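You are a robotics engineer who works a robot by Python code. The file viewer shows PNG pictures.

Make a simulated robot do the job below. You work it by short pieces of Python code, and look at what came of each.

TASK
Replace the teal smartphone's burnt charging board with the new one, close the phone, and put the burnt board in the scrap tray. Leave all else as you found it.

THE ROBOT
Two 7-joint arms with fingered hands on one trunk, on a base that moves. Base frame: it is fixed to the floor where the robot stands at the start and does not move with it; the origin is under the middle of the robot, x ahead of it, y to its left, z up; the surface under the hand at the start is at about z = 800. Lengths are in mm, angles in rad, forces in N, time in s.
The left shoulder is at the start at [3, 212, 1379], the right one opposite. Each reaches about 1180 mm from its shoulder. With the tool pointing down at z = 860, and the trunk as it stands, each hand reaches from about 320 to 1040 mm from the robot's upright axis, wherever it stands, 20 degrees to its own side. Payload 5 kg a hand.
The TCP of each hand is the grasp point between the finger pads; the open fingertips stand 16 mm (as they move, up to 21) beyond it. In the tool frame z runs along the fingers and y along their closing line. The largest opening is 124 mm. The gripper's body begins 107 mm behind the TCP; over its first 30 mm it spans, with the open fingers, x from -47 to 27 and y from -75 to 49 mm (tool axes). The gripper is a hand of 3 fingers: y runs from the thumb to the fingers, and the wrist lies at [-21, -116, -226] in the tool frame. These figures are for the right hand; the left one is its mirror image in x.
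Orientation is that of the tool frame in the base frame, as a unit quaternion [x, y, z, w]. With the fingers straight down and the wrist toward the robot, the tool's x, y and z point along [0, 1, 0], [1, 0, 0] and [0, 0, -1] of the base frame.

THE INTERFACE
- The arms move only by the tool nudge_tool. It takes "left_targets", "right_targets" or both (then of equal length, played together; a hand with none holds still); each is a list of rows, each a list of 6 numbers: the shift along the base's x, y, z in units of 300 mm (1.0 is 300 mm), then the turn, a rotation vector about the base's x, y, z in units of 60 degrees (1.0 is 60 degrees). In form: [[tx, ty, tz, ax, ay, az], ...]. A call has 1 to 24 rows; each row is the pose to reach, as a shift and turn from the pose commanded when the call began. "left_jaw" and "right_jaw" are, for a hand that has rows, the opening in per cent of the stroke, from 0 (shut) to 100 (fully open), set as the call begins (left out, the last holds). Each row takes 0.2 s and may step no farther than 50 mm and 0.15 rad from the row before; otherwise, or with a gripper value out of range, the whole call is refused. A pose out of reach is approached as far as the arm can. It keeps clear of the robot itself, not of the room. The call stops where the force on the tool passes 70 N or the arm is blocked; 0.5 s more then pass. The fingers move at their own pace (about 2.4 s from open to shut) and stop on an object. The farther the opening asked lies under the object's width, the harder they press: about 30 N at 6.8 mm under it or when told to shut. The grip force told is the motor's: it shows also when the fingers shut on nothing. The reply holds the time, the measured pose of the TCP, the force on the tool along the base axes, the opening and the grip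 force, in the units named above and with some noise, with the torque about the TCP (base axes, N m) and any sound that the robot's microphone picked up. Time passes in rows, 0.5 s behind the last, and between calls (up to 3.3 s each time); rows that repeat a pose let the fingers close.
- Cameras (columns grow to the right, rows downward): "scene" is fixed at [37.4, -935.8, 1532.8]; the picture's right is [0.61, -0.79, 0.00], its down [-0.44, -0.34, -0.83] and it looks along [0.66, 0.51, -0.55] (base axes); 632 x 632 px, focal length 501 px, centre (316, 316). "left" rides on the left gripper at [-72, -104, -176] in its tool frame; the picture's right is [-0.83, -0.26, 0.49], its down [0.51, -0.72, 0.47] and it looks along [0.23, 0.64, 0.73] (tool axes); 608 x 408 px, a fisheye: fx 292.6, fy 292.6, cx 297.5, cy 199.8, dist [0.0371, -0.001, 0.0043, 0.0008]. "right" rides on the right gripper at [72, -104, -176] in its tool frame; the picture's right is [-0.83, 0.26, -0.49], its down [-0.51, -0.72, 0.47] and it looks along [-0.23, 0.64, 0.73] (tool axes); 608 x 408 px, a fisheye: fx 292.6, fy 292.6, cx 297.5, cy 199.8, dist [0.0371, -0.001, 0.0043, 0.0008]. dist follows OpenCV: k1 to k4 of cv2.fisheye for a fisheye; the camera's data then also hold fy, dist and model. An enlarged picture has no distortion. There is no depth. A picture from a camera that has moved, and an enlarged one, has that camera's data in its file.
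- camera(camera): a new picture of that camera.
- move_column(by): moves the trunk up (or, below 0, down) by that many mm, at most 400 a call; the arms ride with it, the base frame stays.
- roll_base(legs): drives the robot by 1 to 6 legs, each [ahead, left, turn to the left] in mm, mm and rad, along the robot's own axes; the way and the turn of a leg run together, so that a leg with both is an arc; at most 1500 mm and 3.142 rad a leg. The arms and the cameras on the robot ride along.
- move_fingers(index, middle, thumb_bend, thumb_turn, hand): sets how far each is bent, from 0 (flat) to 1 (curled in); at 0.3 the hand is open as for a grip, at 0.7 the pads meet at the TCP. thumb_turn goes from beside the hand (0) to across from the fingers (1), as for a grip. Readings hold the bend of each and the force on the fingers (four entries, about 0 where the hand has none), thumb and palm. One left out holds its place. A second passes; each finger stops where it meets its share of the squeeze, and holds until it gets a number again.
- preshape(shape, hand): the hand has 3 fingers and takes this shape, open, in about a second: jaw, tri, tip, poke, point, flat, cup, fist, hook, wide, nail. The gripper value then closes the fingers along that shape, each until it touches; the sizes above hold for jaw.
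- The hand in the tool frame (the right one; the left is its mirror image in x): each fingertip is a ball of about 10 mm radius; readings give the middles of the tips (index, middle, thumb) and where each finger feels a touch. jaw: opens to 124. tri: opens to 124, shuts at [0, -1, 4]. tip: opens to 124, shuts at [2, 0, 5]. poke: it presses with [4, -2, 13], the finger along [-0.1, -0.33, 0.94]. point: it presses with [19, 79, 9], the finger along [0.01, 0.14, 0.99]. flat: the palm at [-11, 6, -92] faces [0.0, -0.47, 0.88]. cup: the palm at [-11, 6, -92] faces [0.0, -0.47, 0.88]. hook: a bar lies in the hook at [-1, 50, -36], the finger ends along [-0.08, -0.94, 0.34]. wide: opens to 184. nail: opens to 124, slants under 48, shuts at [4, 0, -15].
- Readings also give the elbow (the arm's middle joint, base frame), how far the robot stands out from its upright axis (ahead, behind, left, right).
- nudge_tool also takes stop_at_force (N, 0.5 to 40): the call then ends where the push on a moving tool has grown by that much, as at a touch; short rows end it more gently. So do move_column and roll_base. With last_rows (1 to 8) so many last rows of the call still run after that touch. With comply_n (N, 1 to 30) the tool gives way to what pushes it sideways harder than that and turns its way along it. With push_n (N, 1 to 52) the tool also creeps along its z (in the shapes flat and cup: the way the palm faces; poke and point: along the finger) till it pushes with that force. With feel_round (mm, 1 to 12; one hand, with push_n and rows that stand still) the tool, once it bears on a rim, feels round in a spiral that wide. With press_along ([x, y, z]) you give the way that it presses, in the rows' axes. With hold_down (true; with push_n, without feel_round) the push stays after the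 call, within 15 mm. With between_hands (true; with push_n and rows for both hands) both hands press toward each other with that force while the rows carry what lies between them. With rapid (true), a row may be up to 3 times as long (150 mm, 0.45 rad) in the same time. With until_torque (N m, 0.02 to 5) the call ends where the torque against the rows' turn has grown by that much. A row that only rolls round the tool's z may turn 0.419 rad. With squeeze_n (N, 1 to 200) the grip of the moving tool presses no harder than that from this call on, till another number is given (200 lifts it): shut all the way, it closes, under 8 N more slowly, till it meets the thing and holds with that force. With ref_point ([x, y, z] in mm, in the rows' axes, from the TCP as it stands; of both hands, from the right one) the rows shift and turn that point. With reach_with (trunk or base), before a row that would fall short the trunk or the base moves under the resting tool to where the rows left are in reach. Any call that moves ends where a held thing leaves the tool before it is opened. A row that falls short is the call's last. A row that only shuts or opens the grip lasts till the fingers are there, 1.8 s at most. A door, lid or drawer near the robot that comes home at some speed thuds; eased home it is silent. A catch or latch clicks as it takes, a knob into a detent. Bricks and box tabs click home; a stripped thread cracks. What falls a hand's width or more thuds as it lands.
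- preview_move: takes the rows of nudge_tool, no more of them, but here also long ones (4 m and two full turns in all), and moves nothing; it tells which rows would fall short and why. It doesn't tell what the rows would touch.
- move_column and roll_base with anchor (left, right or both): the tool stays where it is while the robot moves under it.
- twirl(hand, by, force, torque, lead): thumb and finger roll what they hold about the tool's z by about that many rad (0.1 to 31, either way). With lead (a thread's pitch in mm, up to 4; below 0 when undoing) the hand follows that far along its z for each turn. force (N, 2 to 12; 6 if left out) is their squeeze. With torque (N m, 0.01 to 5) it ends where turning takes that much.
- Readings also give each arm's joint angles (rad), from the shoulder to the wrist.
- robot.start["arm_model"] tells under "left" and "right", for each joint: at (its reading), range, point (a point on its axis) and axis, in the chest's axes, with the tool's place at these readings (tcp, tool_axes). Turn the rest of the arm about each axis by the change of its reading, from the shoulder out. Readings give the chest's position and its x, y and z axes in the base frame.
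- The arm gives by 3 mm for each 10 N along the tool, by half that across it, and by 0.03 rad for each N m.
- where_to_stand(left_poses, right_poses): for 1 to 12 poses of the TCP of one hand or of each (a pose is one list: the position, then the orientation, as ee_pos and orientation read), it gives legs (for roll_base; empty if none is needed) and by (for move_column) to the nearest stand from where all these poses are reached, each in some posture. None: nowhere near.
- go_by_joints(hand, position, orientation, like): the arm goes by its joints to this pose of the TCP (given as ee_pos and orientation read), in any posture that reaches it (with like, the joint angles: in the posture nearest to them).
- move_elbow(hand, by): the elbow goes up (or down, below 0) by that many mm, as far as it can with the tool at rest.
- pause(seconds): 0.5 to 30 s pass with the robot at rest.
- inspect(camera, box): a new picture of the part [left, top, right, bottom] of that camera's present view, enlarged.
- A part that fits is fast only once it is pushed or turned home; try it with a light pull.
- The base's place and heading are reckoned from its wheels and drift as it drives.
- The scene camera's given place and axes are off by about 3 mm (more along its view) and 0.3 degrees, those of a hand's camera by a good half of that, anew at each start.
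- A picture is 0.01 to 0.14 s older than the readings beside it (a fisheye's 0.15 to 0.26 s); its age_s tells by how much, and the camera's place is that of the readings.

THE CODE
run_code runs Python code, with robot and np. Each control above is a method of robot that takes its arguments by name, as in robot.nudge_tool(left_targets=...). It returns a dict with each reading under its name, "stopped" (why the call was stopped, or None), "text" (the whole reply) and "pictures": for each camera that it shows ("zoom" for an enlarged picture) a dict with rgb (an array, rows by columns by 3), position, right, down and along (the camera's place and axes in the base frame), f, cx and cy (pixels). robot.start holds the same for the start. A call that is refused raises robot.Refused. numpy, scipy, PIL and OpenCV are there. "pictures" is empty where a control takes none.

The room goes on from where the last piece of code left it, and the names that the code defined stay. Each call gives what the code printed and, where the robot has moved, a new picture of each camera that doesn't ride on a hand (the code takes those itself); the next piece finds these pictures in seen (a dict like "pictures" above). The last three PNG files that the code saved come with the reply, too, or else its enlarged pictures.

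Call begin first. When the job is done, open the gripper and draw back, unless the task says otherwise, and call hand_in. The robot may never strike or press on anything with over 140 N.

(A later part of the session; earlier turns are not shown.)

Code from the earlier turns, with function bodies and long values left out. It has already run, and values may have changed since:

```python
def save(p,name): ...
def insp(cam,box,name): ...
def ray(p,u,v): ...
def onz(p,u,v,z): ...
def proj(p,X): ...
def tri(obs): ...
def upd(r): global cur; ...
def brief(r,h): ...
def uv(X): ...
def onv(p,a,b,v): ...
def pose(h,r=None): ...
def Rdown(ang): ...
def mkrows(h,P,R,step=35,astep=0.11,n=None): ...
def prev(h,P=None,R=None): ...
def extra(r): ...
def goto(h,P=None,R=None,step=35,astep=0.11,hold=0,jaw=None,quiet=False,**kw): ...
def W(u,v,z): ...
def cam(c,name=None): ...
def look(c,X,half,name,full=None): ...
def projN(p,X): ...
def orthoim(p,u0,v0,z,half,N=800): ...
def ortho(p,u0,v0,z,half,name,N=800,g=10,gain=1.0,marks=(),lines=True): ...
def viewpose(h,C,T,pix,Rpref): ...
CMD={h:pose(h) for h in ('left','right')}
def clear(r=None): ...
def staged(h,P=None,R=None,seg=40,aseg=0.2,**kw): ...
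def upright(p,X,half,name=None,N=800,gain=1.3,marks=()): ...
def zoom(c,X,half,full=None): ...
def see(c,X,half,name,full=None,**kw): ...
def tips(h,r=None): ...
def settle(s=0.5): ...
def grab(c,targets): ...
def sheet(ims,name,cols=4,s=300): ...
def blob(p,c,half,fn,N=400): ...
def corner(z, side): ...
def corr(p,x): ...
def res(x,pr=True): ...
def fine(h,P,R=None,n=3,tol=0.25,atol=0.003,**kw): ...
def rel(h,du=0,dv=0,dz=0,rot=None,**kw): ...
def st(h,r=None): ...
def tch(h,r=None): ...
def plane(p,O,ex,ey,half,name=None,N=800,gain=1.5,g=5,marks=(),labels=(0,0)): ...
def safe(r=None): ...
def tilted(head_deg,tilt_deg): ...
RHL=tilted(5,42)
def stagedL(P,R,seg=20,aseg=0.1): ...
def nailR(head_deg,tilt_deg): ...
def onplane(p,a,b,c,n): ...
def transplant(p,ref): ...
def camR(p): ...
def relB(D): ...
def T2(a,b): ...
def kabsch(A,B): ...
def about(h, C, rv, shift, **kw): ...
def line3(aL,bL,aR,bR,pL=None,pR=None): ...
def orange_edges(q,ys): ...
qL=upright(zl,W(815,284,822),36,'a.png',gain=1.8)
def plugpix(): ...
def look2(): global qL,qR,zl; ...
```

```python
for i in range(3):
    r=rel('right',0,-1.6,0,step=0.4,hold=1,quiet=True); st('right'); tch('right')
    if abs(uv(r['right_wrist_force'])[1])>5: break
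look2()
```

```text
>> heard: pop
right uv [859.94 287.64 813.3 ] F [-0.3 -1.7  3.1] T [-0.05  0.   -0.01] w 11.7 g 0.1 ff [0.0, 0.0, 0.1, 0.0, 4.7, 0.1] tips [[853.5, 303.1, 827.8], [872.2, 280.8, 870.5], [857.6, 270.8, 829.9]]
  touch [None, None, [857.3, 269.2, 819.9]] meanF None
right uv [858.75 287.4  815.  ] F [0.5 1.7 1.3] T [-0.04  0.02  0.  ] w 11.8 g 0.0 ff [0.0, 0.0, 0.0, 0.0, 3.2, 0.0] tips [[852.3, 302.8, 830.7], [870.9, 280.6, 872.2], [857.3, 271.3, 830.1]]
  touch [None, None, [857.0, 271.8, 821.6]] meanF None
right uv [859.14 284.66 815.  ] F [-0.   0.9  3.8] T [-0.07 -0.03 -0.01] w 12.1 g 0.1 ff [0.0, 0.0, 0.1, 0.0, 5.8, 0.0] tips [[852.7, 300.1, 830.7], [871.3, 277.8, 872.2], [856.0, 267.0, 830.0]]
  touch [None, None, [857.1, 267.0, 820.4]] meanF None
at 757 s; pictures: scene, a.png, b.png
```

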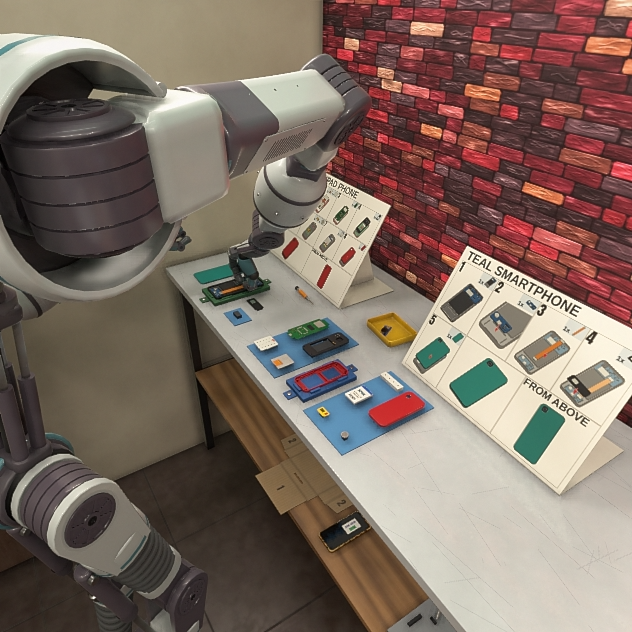

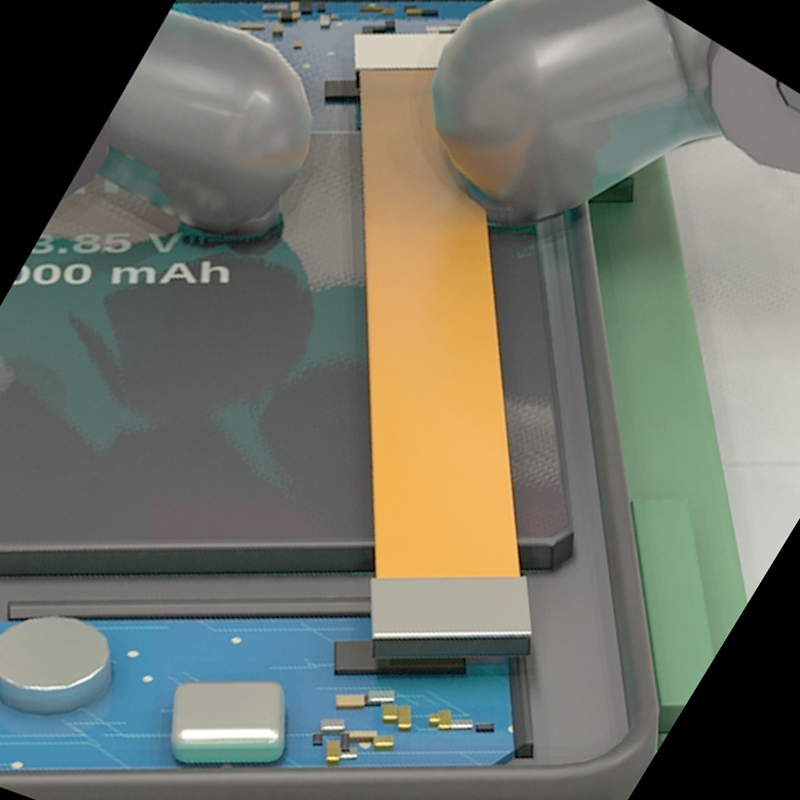

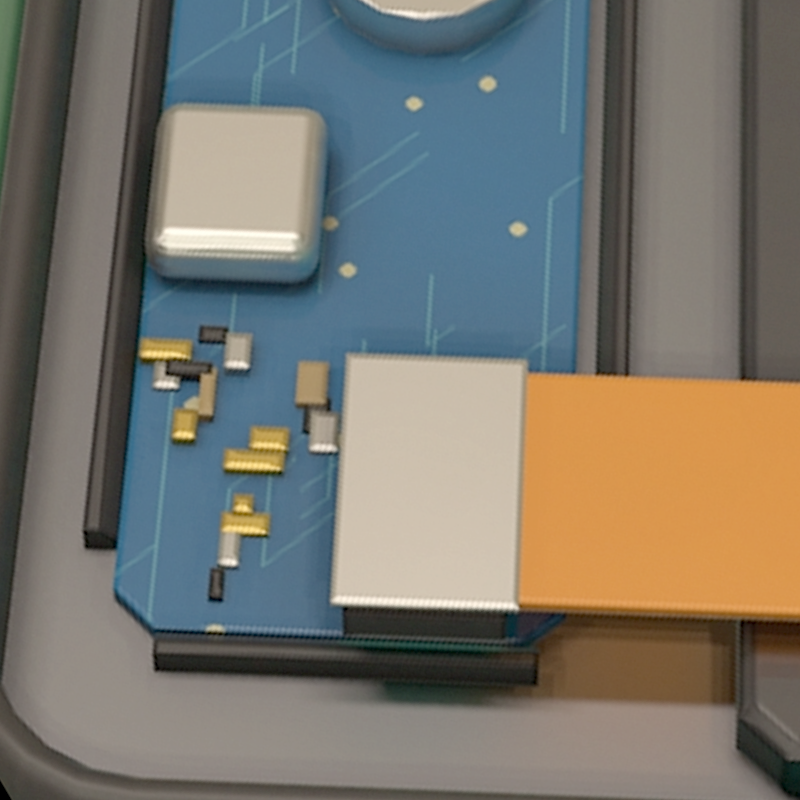

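```python
rel('right',0,0,1.5,step=1,quiet=True)
rel('right',0,4.6,0,step=1,quiet=True); st('right')
rel('right',0,0,-1.5,step=0.5,hold=2,quiet=True); st('right'); tch('right')
look2()
```

```text
right uv [859.6  289.96 815.6 ] F [-0.3 -0.2 -0.1] T [ 0.02 -0.    0.01] w 12.6 g 0.0 ff [0.0, 0.0, 0.0, 0.0, 1.6, 0.1] tips [[853.1, 305.4, 831.3], [871.8, 283.1, 872.8], [856.5, 272.3, 830.6]]
right uv [860.1  290.05 813.4 ] F [-1.2  0.1  0.4] T [ 0.01 -0.01  0.01] w 12.2 g 0.1 ff [0.0, 0.1, 0.0, 0.0, 1.6, 0.0] tips [[853.7, 305.4, 829.2], [872.1, 283.0, 870.6], [857.7, 273.6, 829.4]]
  touch [None, None, [856.8, 278.8, 819.4]] meanF [ 0.29  0.27 -0.04]
at 760 s; pictures: scene, a.png, b.png
```

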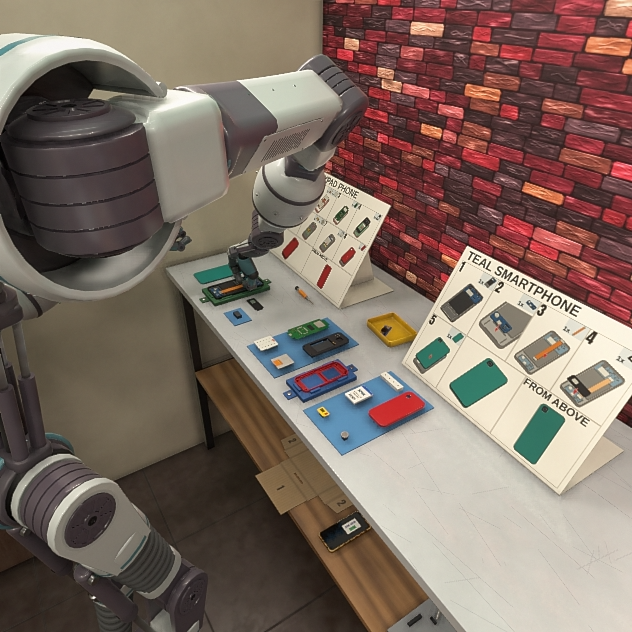

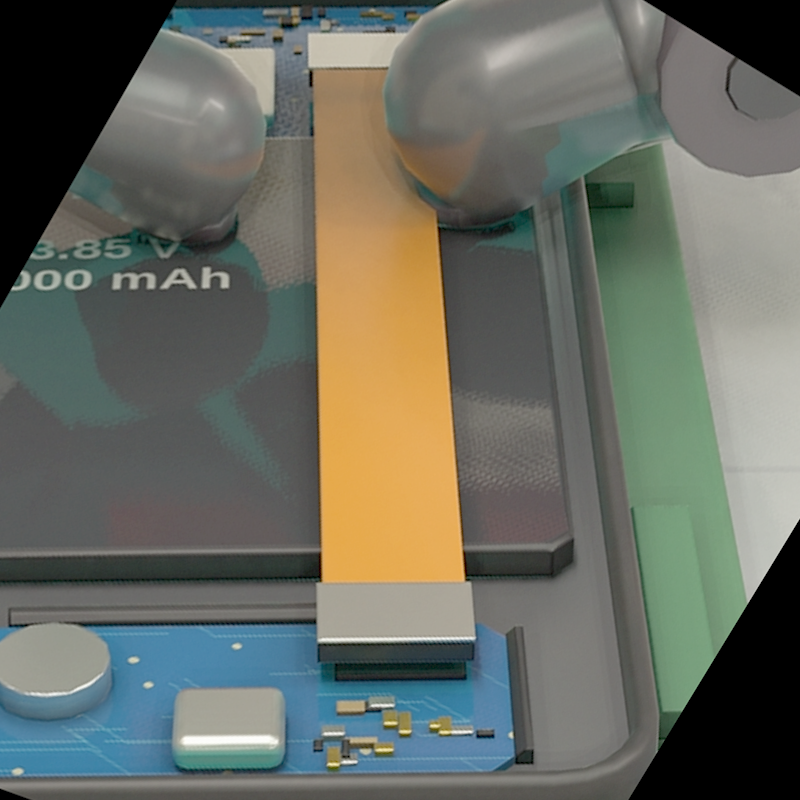

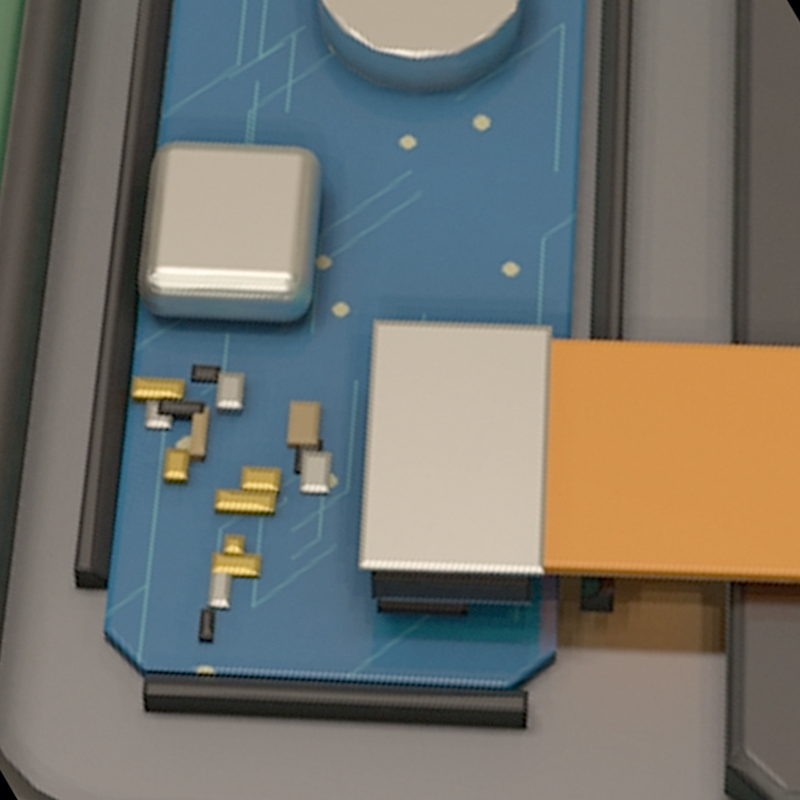

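```python
rel('right',-0.8,-0.4,0,step=0.3,hold=2,quiet=True); st('right'); tch('right')
look2()
r=upd(robot.preshape(shape='poke',hand='left')); extra(r)
Pl,Rl=pose('left'); TIPL=Rl.inv().apply(tips('left')[0]-Pl); print(TIPL)
P=W(822,284.5,862)-RHL.apply(TIPL); print(uv(P)); prev('left',P,RHL)
```

```text
right uv [858.14 289.31 814.1 ] F [-0.1 -0.5  0.5] T [-0.02  0.02 -0.02] w 12.0 g 0.1 ff [0.1, 0.0, 0.1, 0.1, 2.0, 0.0] tips [[851.7, 304.7, 829.8], [870.3, 282.4, 871.3], [855.0, 271.5, 829.5]]
  touch [None, None, [855.7, 275.0, 820.0]] meanF [0.14 0.29 0.43]
[-1.8  8.8  7.1]
[810.6  285.33 861.39]
every row is in reach
left fingertips at the last pose, as now bent (base frame): [[868.0, -27.0, 865.0], [824.0, 2.0, 903.0], [826.0, -27.0, 896.0]]
at 763 s; pictures: scene, a.png, b.png
```

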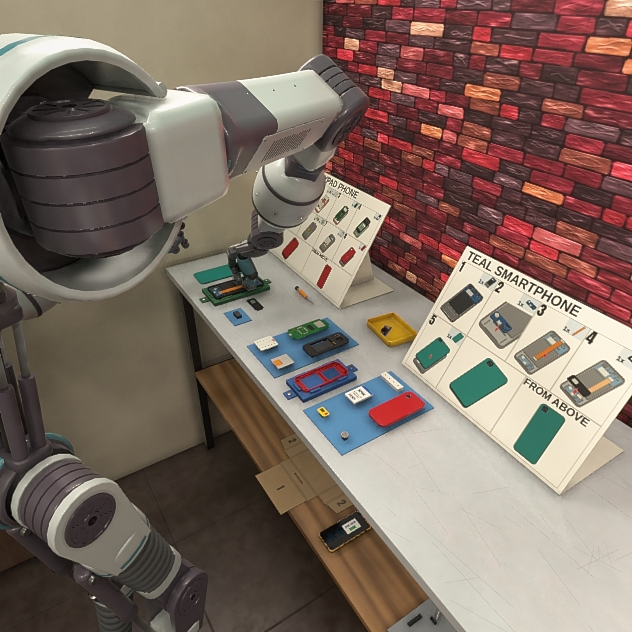

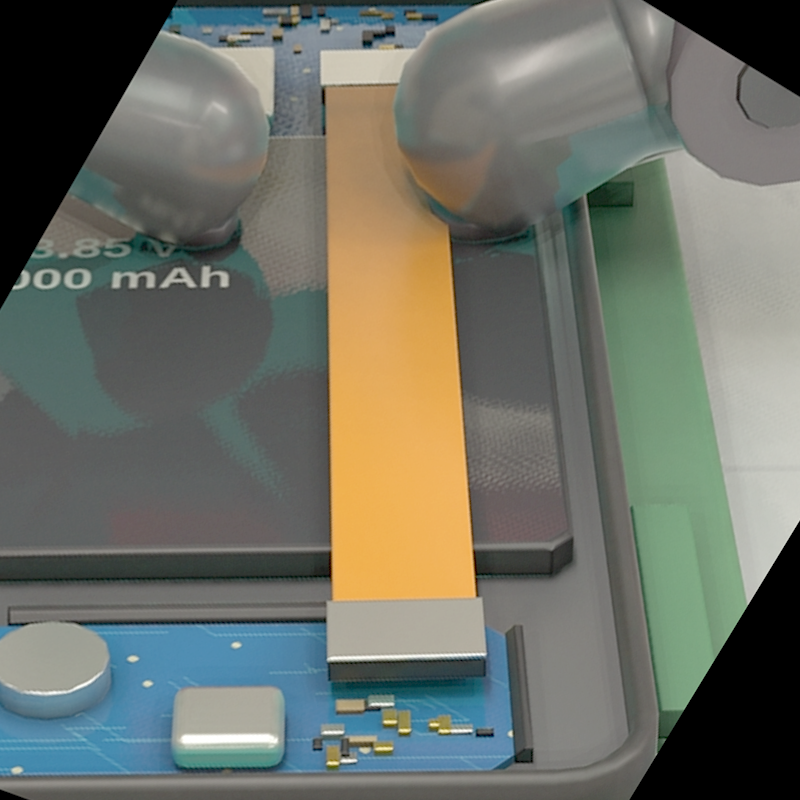

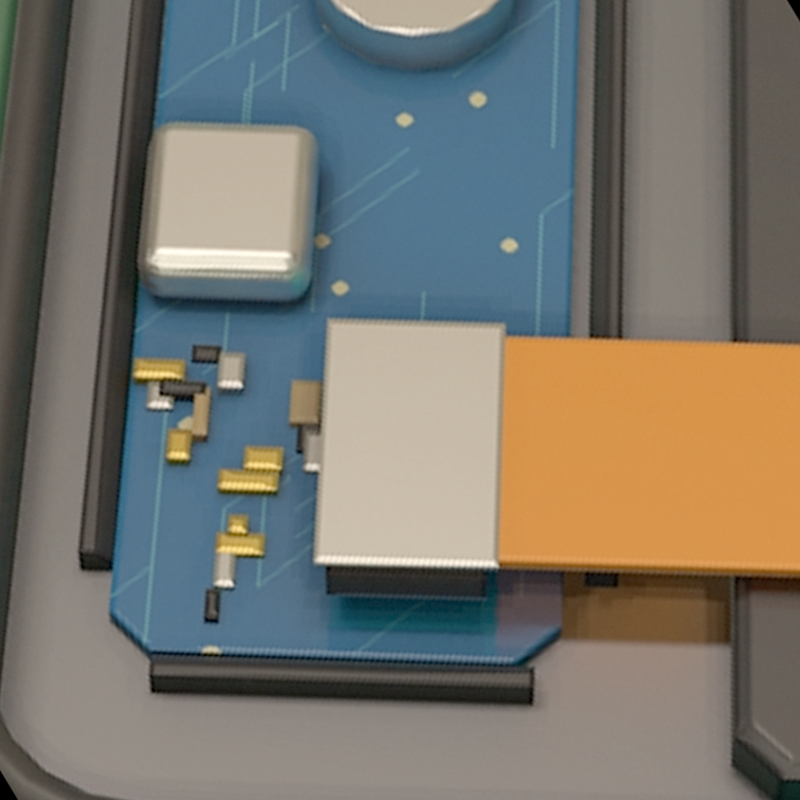

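```python
rel('right',0.35,0.15,0,step=0.2,hold=2,quiet=True); st('right'); tch('right')
look2()
qL0=qL
Pl,Rl=pose('left'); TIPL=Rl.inv().apply(tips('left')[0]-Pl); print(TIPL)
```

```text
right uv [858.14 289.31 814.1 ] F [0.2 0.2 0.8] T [-0.02 -0.02 -0.02] w 12.1 g 0.1 ff [0.0, 0.0, 0.1, 0.0, 2.0, 0.1] tips [[851.7, 304.7, 829.8], [870.3, 282.4, 871.3], [855.7, 272.6, 829.6]]
  touch [None, None, [855.8, 274.3, 820.6]] meanF [ 0.26 -0.04 -0.07]
[-3.5  2.4  3.2]
at 764 s; pictures: scene, a.png, b.png
```

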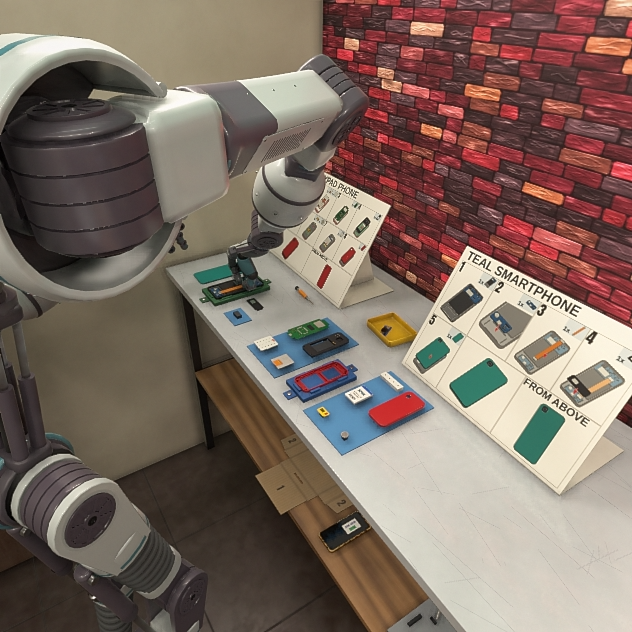

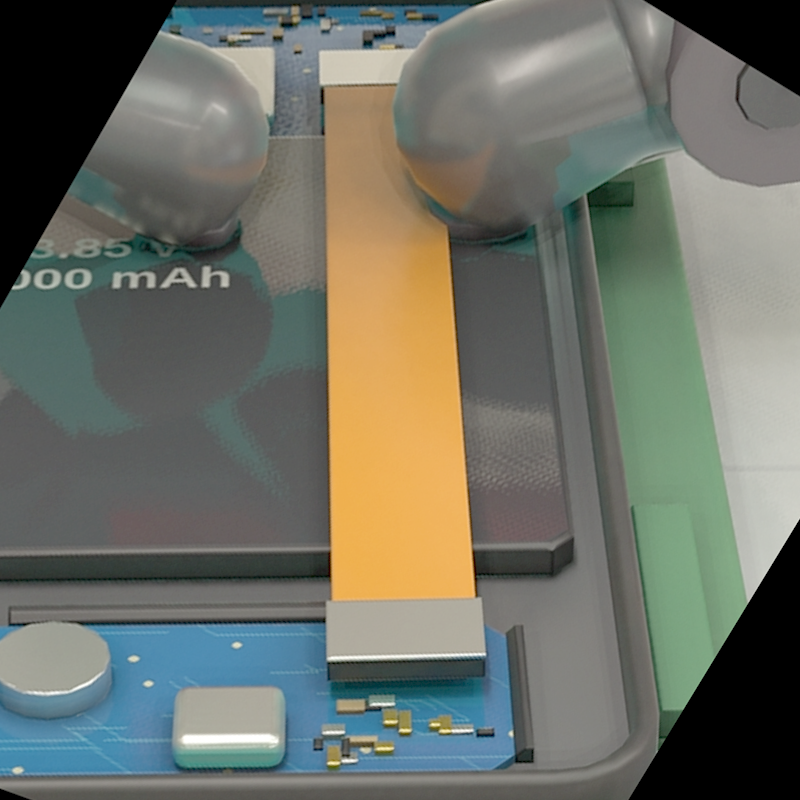

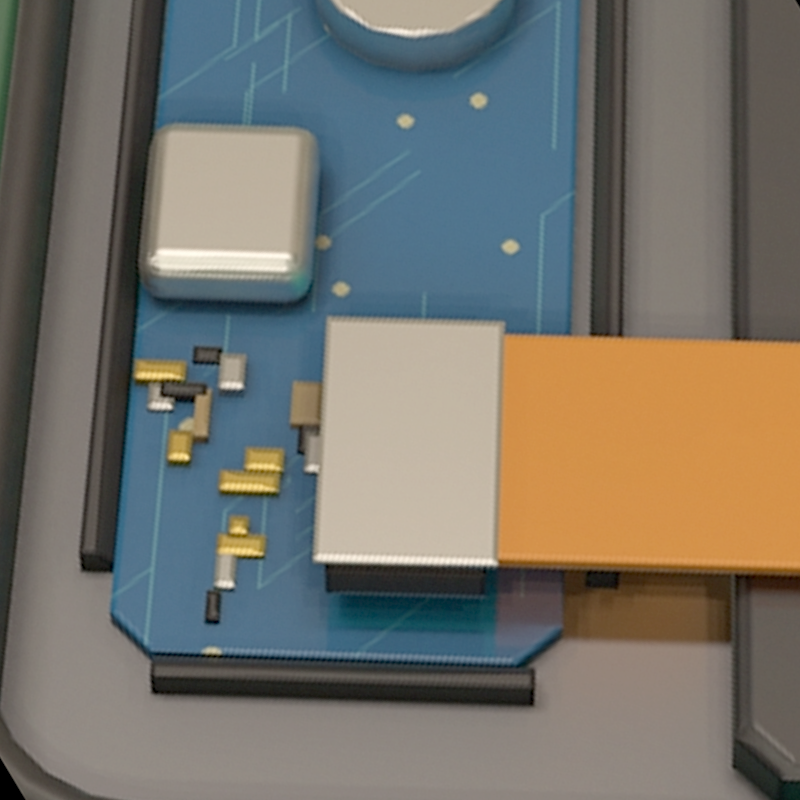

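```python
for i in range(6):
    p=uv(pose('right')[0]); e=np.array([859.3,289.7])-p[:2]
    print(p,e)
    if abs(e[0])<0.45 and abs(e[1])<0.35: break
    d=np.clip(e*0.5,-0.45,0.45)
    rel('right',d[0],d[1],0,step=0.3,hold=2,quiet=True)
st('right'); tch('right')
look2()
```

```text
[858.14 289.31 814.1 ] [1.16 0.39]
[858.85 289.68 815.3 ] [0.45 0.02]
[858.88 289.59 815.3 ] [0.42 0.11]
right uv [858.88 289.59 815.3 ] F [-0.3 -0.  -0.5] T [-0.02  0.02 -0.01] w 12.1 g 0.0 ff [0.0, 0.0, 0.0, 0.0, 1.3, 0.0] tips [[852.4, 305.0, 831.0], [871.0, 282.7, 872.5], [856.7, 273.1, 830.3]]
  touch [None, None, [856.2, 278.4, 821.9]] meanF [-0.16  0.07 -0.2 ]
at 766 s; pictures: scene, a.png, b.png
```

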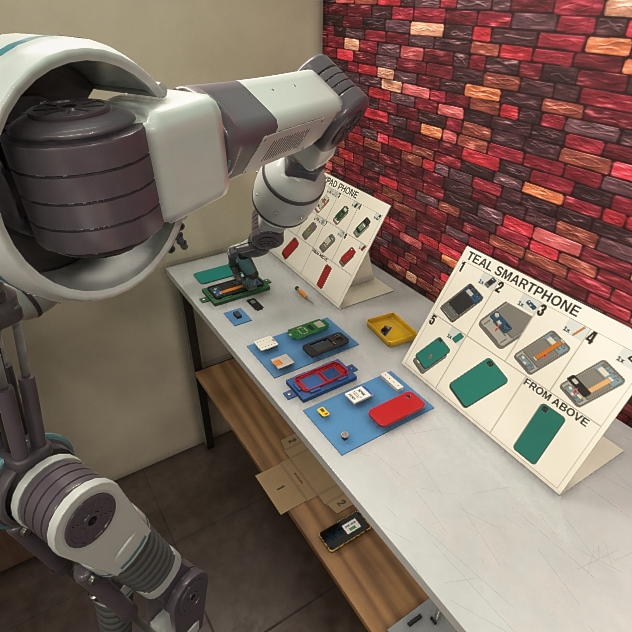

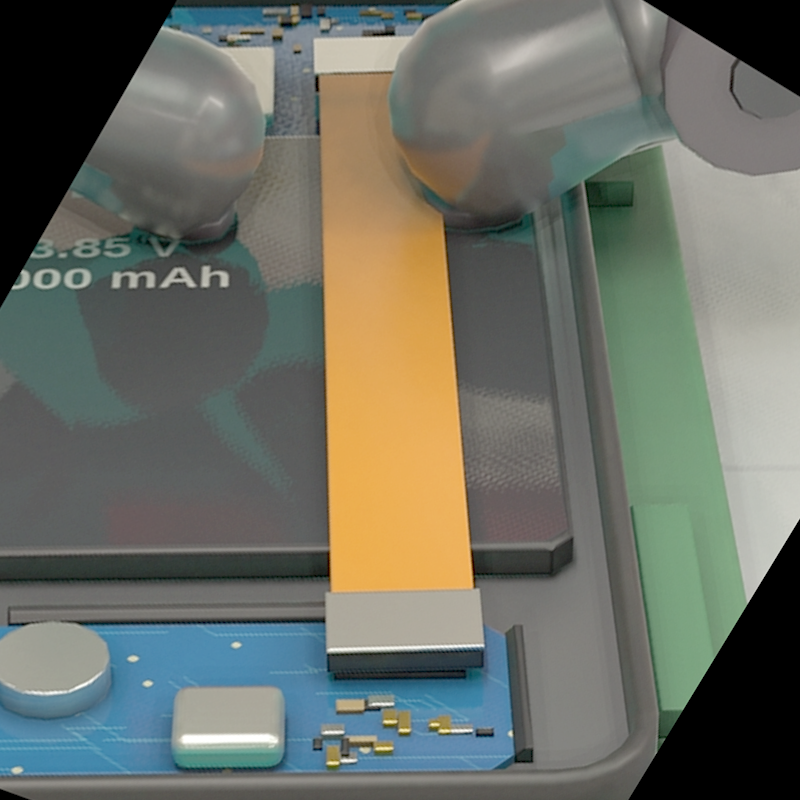

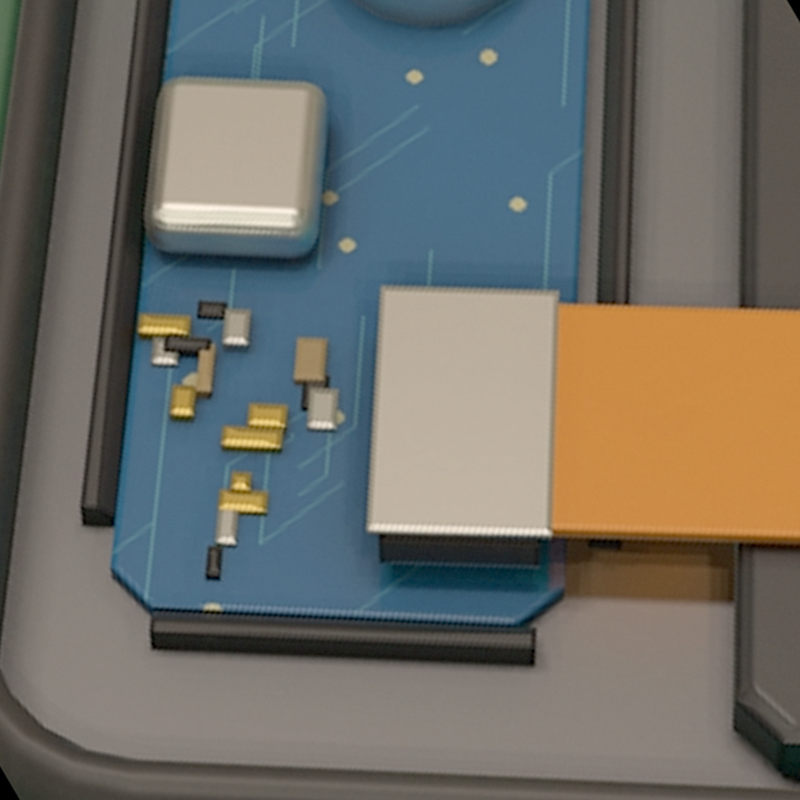

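```python
P=W(815,285,865)-RHL.apply(TIPL)
stagedL(P,RHL); st('left')
pl=cam('left','L.png'); qL=see('left',W(830,285,835),50,'a.png',pl)
qR=see('right',W(820,285,835),55,'b.png')
```

```text
t=772.1 left pos=[860.  -18.5 869.5] q=[0.745, 0.562, 0.221, 0.284] F=[0.0, 0.7, -1.0] T=[-0.05, 0.03, -0.04] w=0.3 g=0.1 stop=None uv [811.02 286.68 869.5 ] elb [161. 138. 924.]
left uv [811.02 286.68 869.5 ] F [-0.2  0.7 -1. ] T [-0.06  0.01 -0.04] w 0.3 g 0.1 ff [0.0, 0.0, 0.1, 0.0, 0.0, 0.1] tips [[815.2, 283.5, 868.7], [769.2, 296.1, 908.7], [774.9, 275.1, 903.5]]
at 772 s; pictures: scene, L.png, a.png, b.png
```

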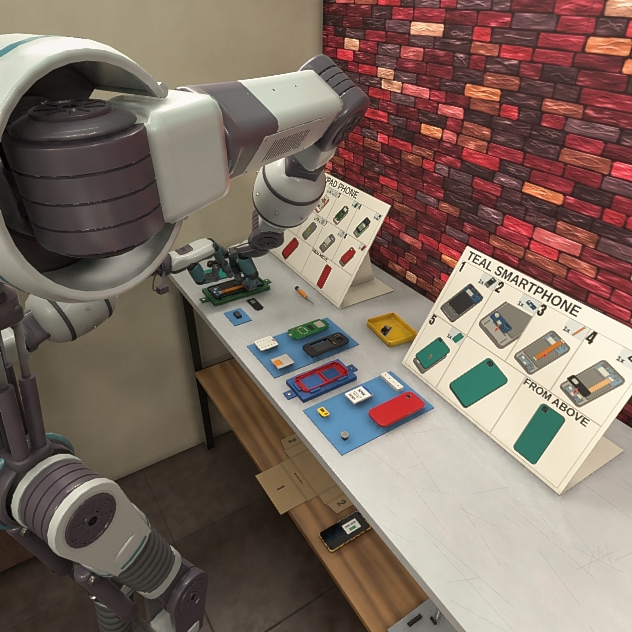

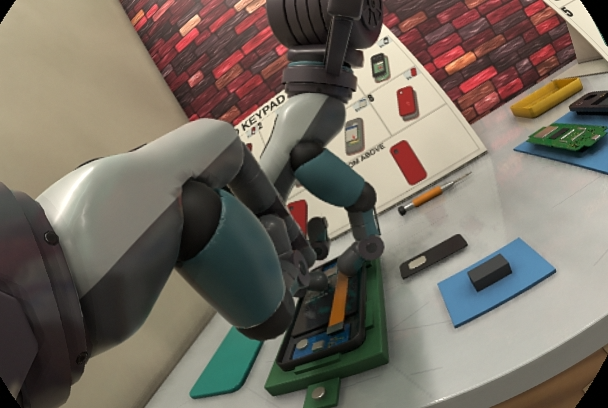

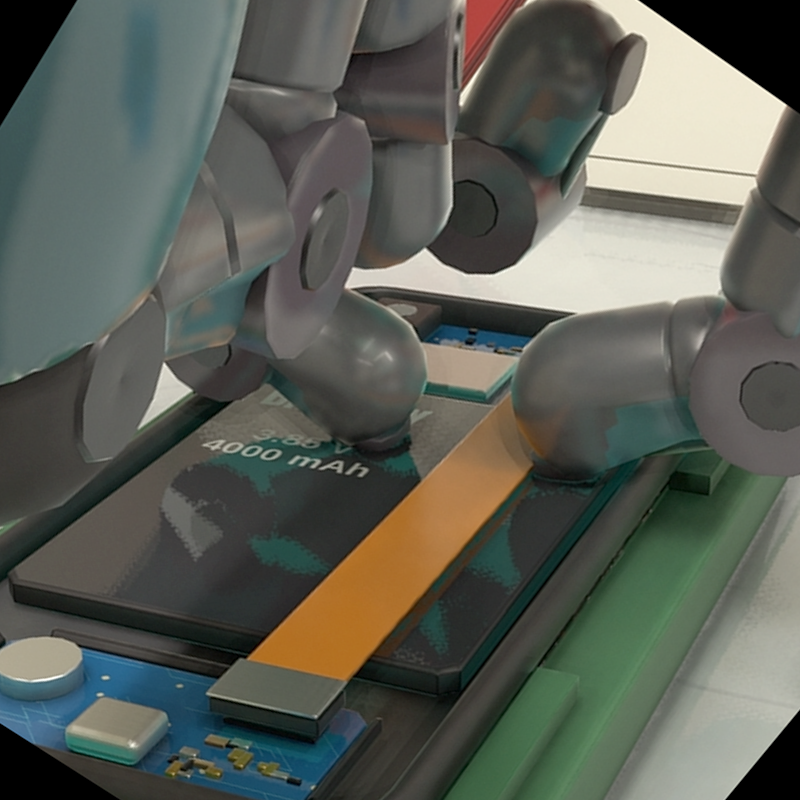

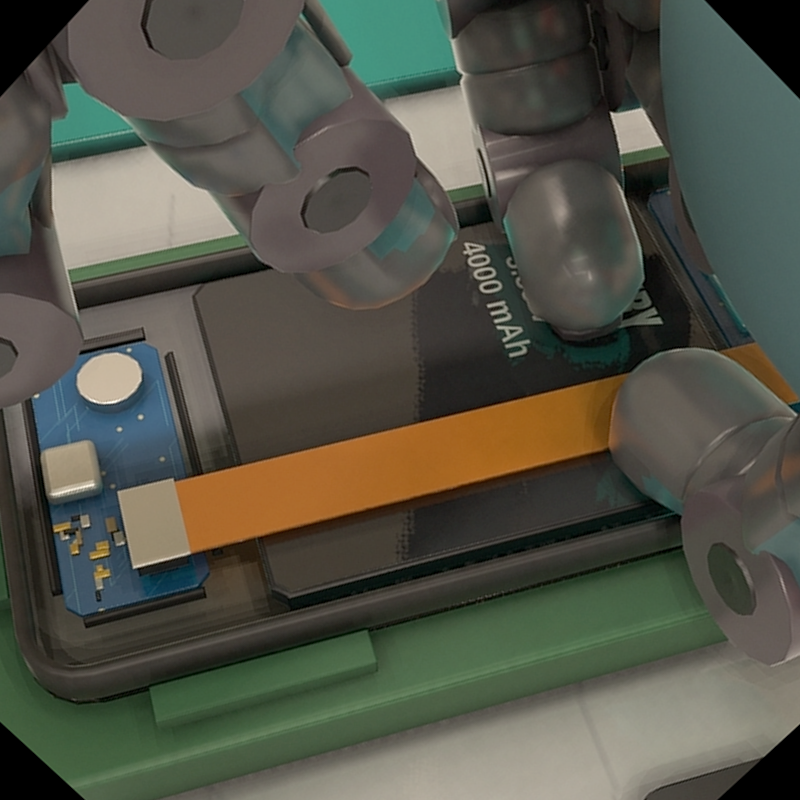

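```python
rel('left',14,1.5,-33,step=8,hold=1,quiet=True); st('left'); print(clear())
qL=see('left',W(830,285,828),30,'a.png')
qR=see('right',W(830,285,828),35,'b.png')
```

```text
left uv [825.8  290.02 836.3 ] F [ 0.1 -0.6 -0.4] T [-0.02  0.    0.02] w 0.3 g 0.0 ff [0.1, 0.1, 0.1, 0.1, 0.0, 0.0] tips [[830.0, 286.9, 835.5], [783.1, 298.5, 876.1], [789.6, 278.5, 870.2]]
(np.float64(221.24038964931714), np.float64(396.24038964931714))
at 774 s; pictures: scene, a.png, b.png
```

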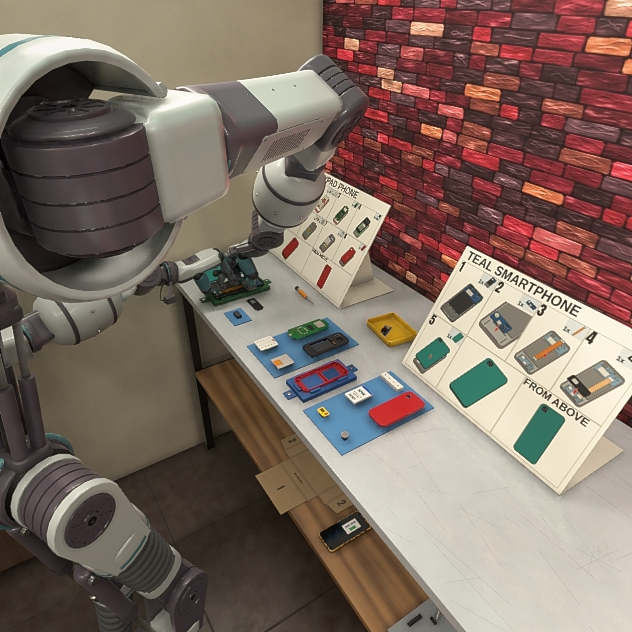

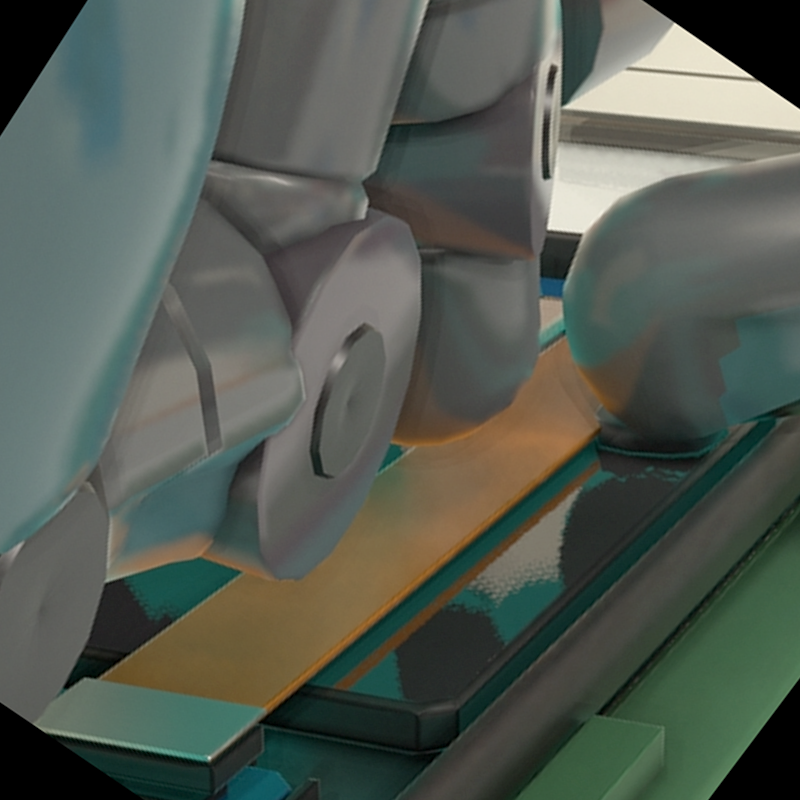

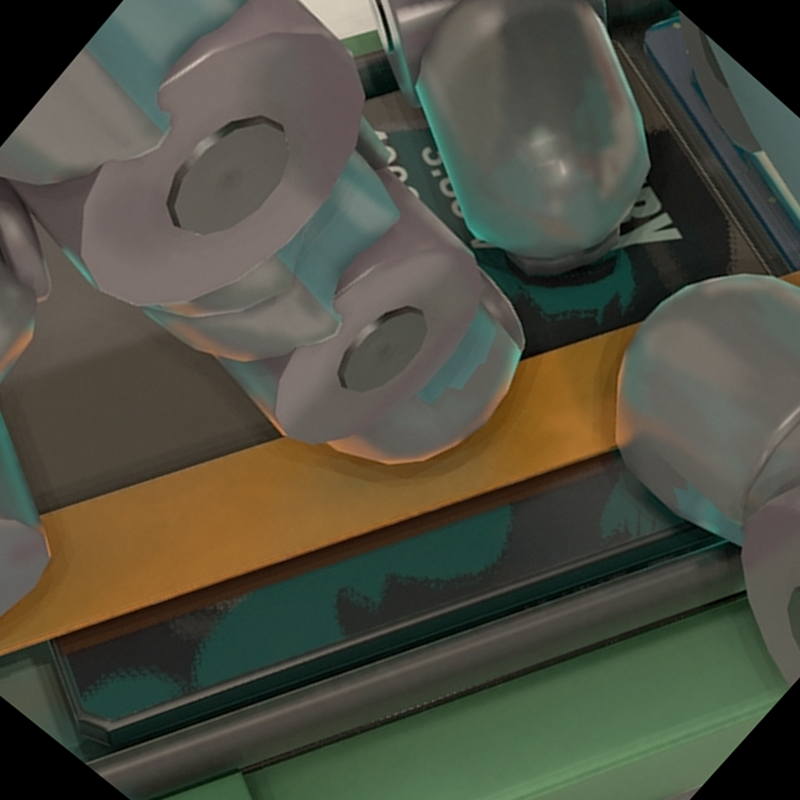

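```python
rel('left',2,-2.8,-2,step=1.5,hold=1,quiet=True); st('left')
r=goto('left',hold=14,push_n=8,press_along=[0,0,-1],hold_down=True,quiet=True); st('left'); tch('left'); st('right'); tch('right')
qL=see('left',W(820,285,824),35,'a.png')
qR=see('right',W(820,285,824),55,'b.png')
```

```text
left uv [828.51 286.24 834.4 ] F [ 0.3 -0.8  0.3] T [ 0.01 -0.03 -0.01] w 0.3 g 0.1 ff [0.0, 0.0, 0.1, 0.1, 0.0, 0.0] tips [[832.7, 283.1, 833.6], [785.9, 294.7, 874.2], [792.3, 274.7, 868.3]]
left uv [826.84 285.28 828.8 ] F [-0.1  0.3  8.5] T [-0.04 -0.06  0.03] w 0.3 g 0.0 ff [8.0, 0.1, 0.0, 0.0, 0.0, 0.0] tips [[830.4, 282.0, 826.7], [784.1, 293.8, 868.5], [790.5, 273.8, 862.7]]
  touch [[830.8, 280.1, 819.8], None, None] meanF [-0.5   0.    6.93]
right uv [859.81 289.4  813.8 ] F [ 2.   0.9 -0.7] T [-0.08 -0.04  0.06] w 12.3 g 0.0 ff [0.1, 0.1, 0.0, 0.0, 10.6, 0.0] tips [[853.3, 304.8, 829.5], [871.9, 282.6, 871.0], [856.6, 271.9, 828.7]]
  touch [None, None, [855.1, 273.3, 820.4]] meanF [1.9  0.66 0.15]
at 778 s; pictures: scene, a.png, b.png
```

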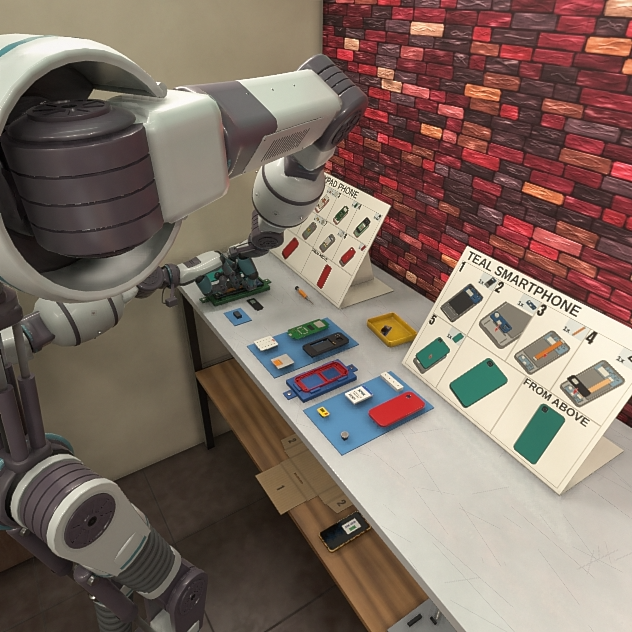

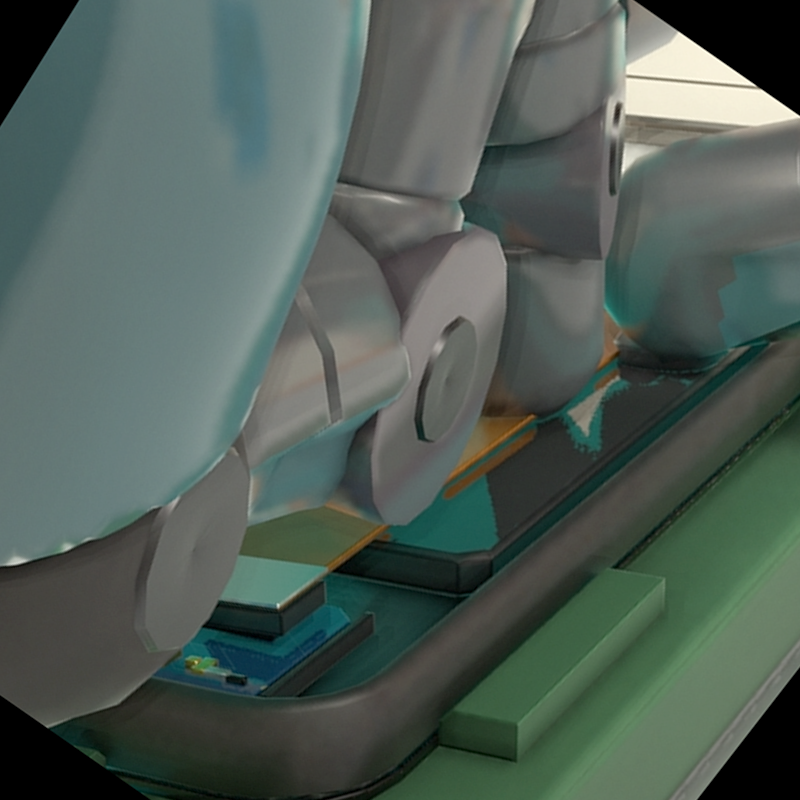

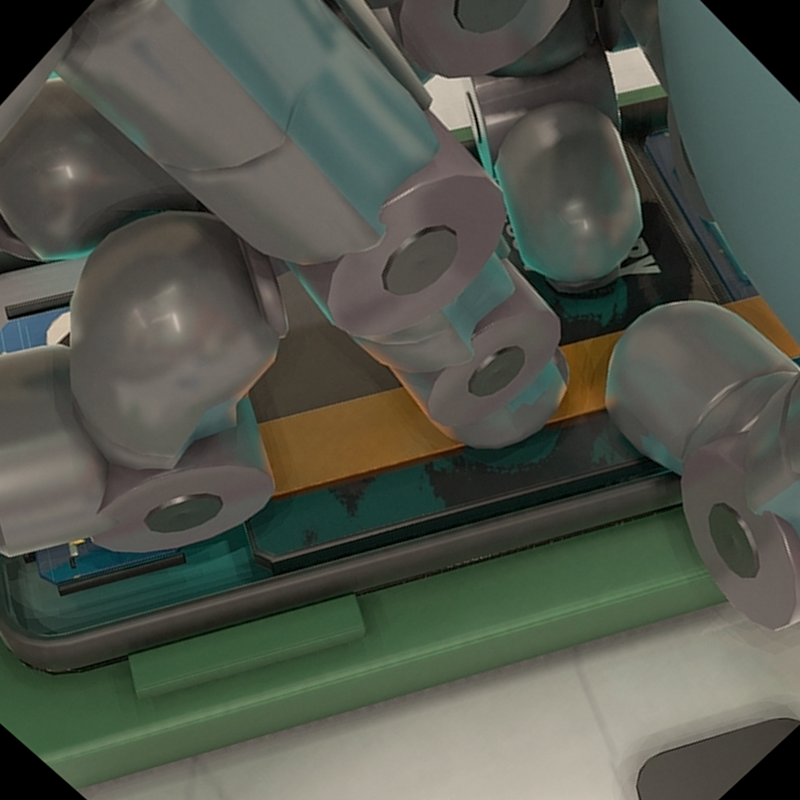

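```python
for i in range(3):
    r=rel('right',0.8,-1.6,0.1,step=0.5,hold=1,quiet=True); st('right'); tch('right'); print('   L',uv(r['left_wrist_force']))
qL=see('left',W(820,285,824),35,'a.png')
qR=see('right',W(820,285,824),55,'b.png')
```

```text
right uv [859.3  288.78 813.7 ] F [-1.   1.2 -0.3] T [-0.07 -0.08  0.01] w 11.4 g 0.1 ff [0.0, 0.0, 0.1, 0.1, 10.1, 0.1] tips [[852.8, 304.2, 829.4], [871.4, 281.9, 870.9], [856.4, 272.1, 828.9]]
  touch [None, None, [853.7, 273.6, 820.5]] meanF None
   L [-0.29  0.21  8.1 ]
right uv [860.41 286.96 813.6 ] F [-0.9  2.9 -0.4] T [-0.05 -0.01 -0.06] w 9.9 g 0.0 ff [1.3, 0.0, 0.0, 0.1, 10.1, 0.0] tips [[854.7, 301.0, 828.3], [872.5, 280.1, 870.8], [857.4, 270.3, 828.8]]
  touch [[849.4, 295.2, 817.8], None, [856.0, 272.4, 820.2]] meanF None
   L [-0.55 -0.53  9.6 ]
right uv [860.24 286.57 814.7 ] F [-1.7  4.3 -1.4] T [-0.07 -0.02 -0.04] w 10.5 g 0.0 ff [0.0, 0.0, 0.1, 0.1, 10.9, 0.0] tips [[854.3, 301.3, 828.9], [872.5, 279.7, 871.9], [857.3, 269.9, 829.9]]
  touch [None, None, [857.1, 272.3, 821.4]] meanF None
   L [ 0.72 -1.33  7.6 ]
at 782 s; pictures: scene, a.png, b.png
```

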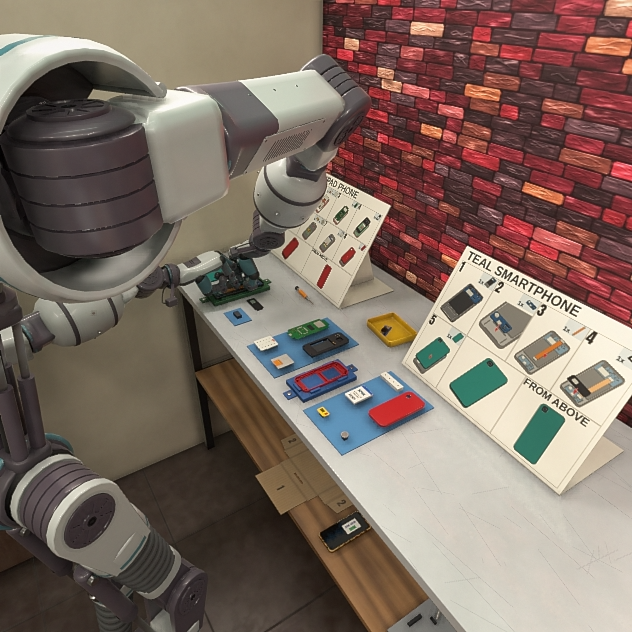

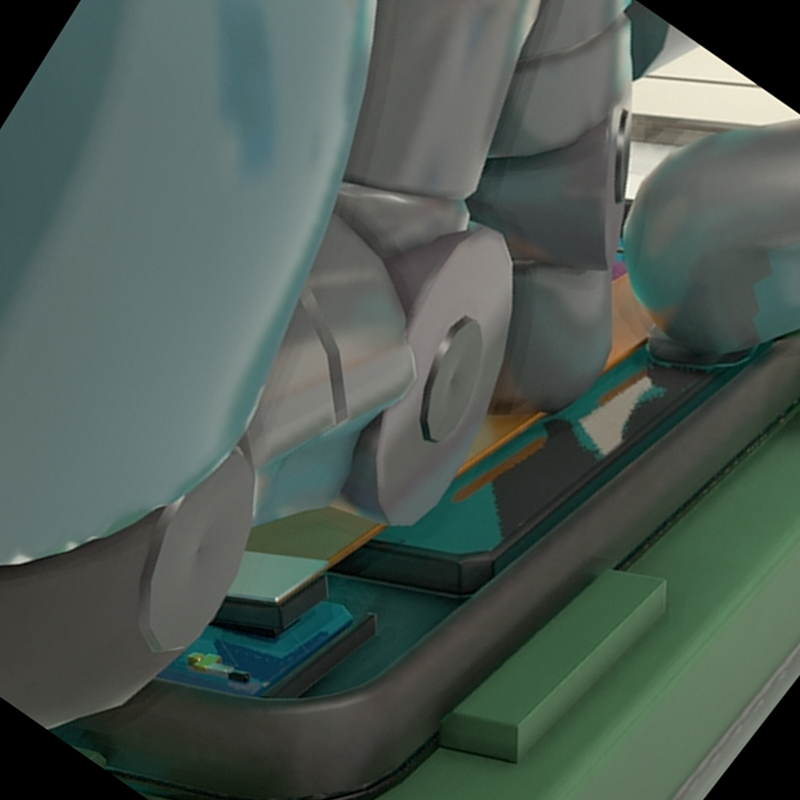

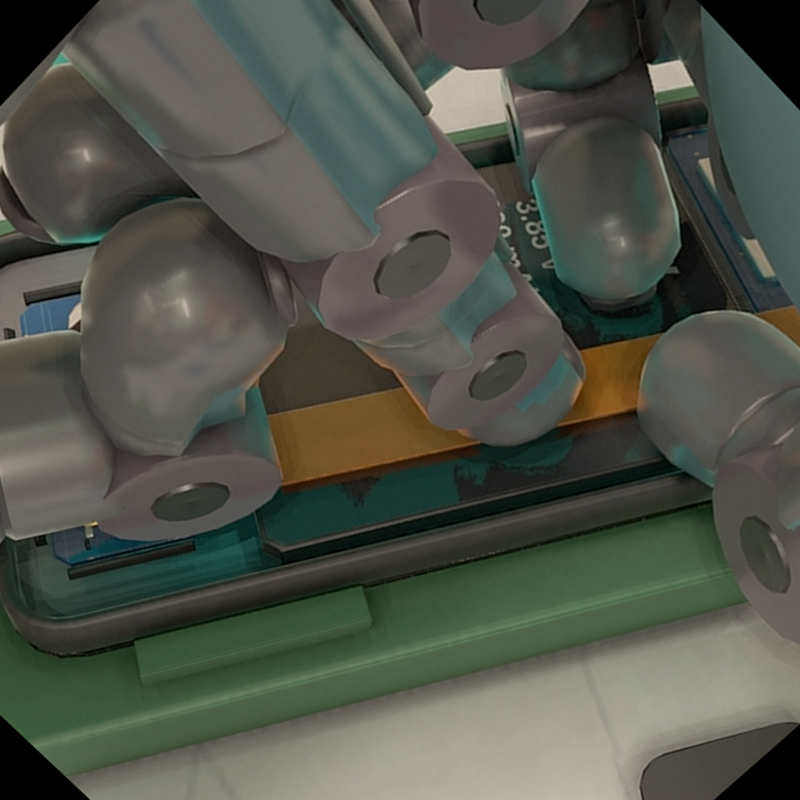

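```python
r=rel('right',-2.4,4.8,-0.3,step=0.8,hold=1,quiet=True); st('right'); tch('right')
CMD['left']=pose('left')
rel('left',0,0,9,step=2,quiet=True); st('left')
rel('left',-30,3.5,0,step=6,hold=1,quiet=True); st('left'); st('right'); tch('right')
qL=see('left',W(800,285,824),35,'a.png')
qR=see('right',W(820,285,824),55,'b.png')
```

```text
right uv [859.52 288.76 814.5 ] F [ 0.3 -0.4  3.4] T [-0.12  0.02 -0.01] w 11.7 g 0.1 ff [0.0, 0.1, 0.0, 0.0, 13.0, 0.1] tips [[853.6, 303.5, 828.7], [871.7, 282.0, 871.7], [857.2, 270.4, 828.9]]
  touch [None, None, [857.7, 270.7, 819.8]] meanF None
left uv [827.42 285.72 833.5 ] F [0.7 0.2 1.3] T [-0.03  0.01 -0.02] w 0.3 g 0.1 ff [0.1, 0.0, 0.1, 0.0, 0.0, 0.0] tips [[832.0, 280.9, 832.0], [784.8, 294.3, 873.4], [791.2, 274.3, 867.5]]
left uv [796.84 289.98 834.4 ] F [-0.9  0.2 -0.3] T [-0.03  0.02 -0.01] w 0.3 g 0.1 ff [0.1, 0.0, 0.0, 0.0, 0.1, 0.1] tips [[800.5, 285.5, 832.7], [754.2, 298.6, 874.3], [760.6, 278.6, 868.4]]
right uv [860.22 289.45 814.2 ] F [-0.8  0.3  0. ] T [-0.    0.06 -0.02] w 11.5 g 0.1 ff [0.5, 0.1, 0.1, 0.1, 0.3, 0.0] tips [[854.4, 303.2, 829.3], [872.4, 282.5, 871.4], [857.3, 271.8, 830.6]]
  touch [[849.2, 297.3, 820.0], None, None] meanF None
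at 787 s; pictures: scene, a.png, b.png
```

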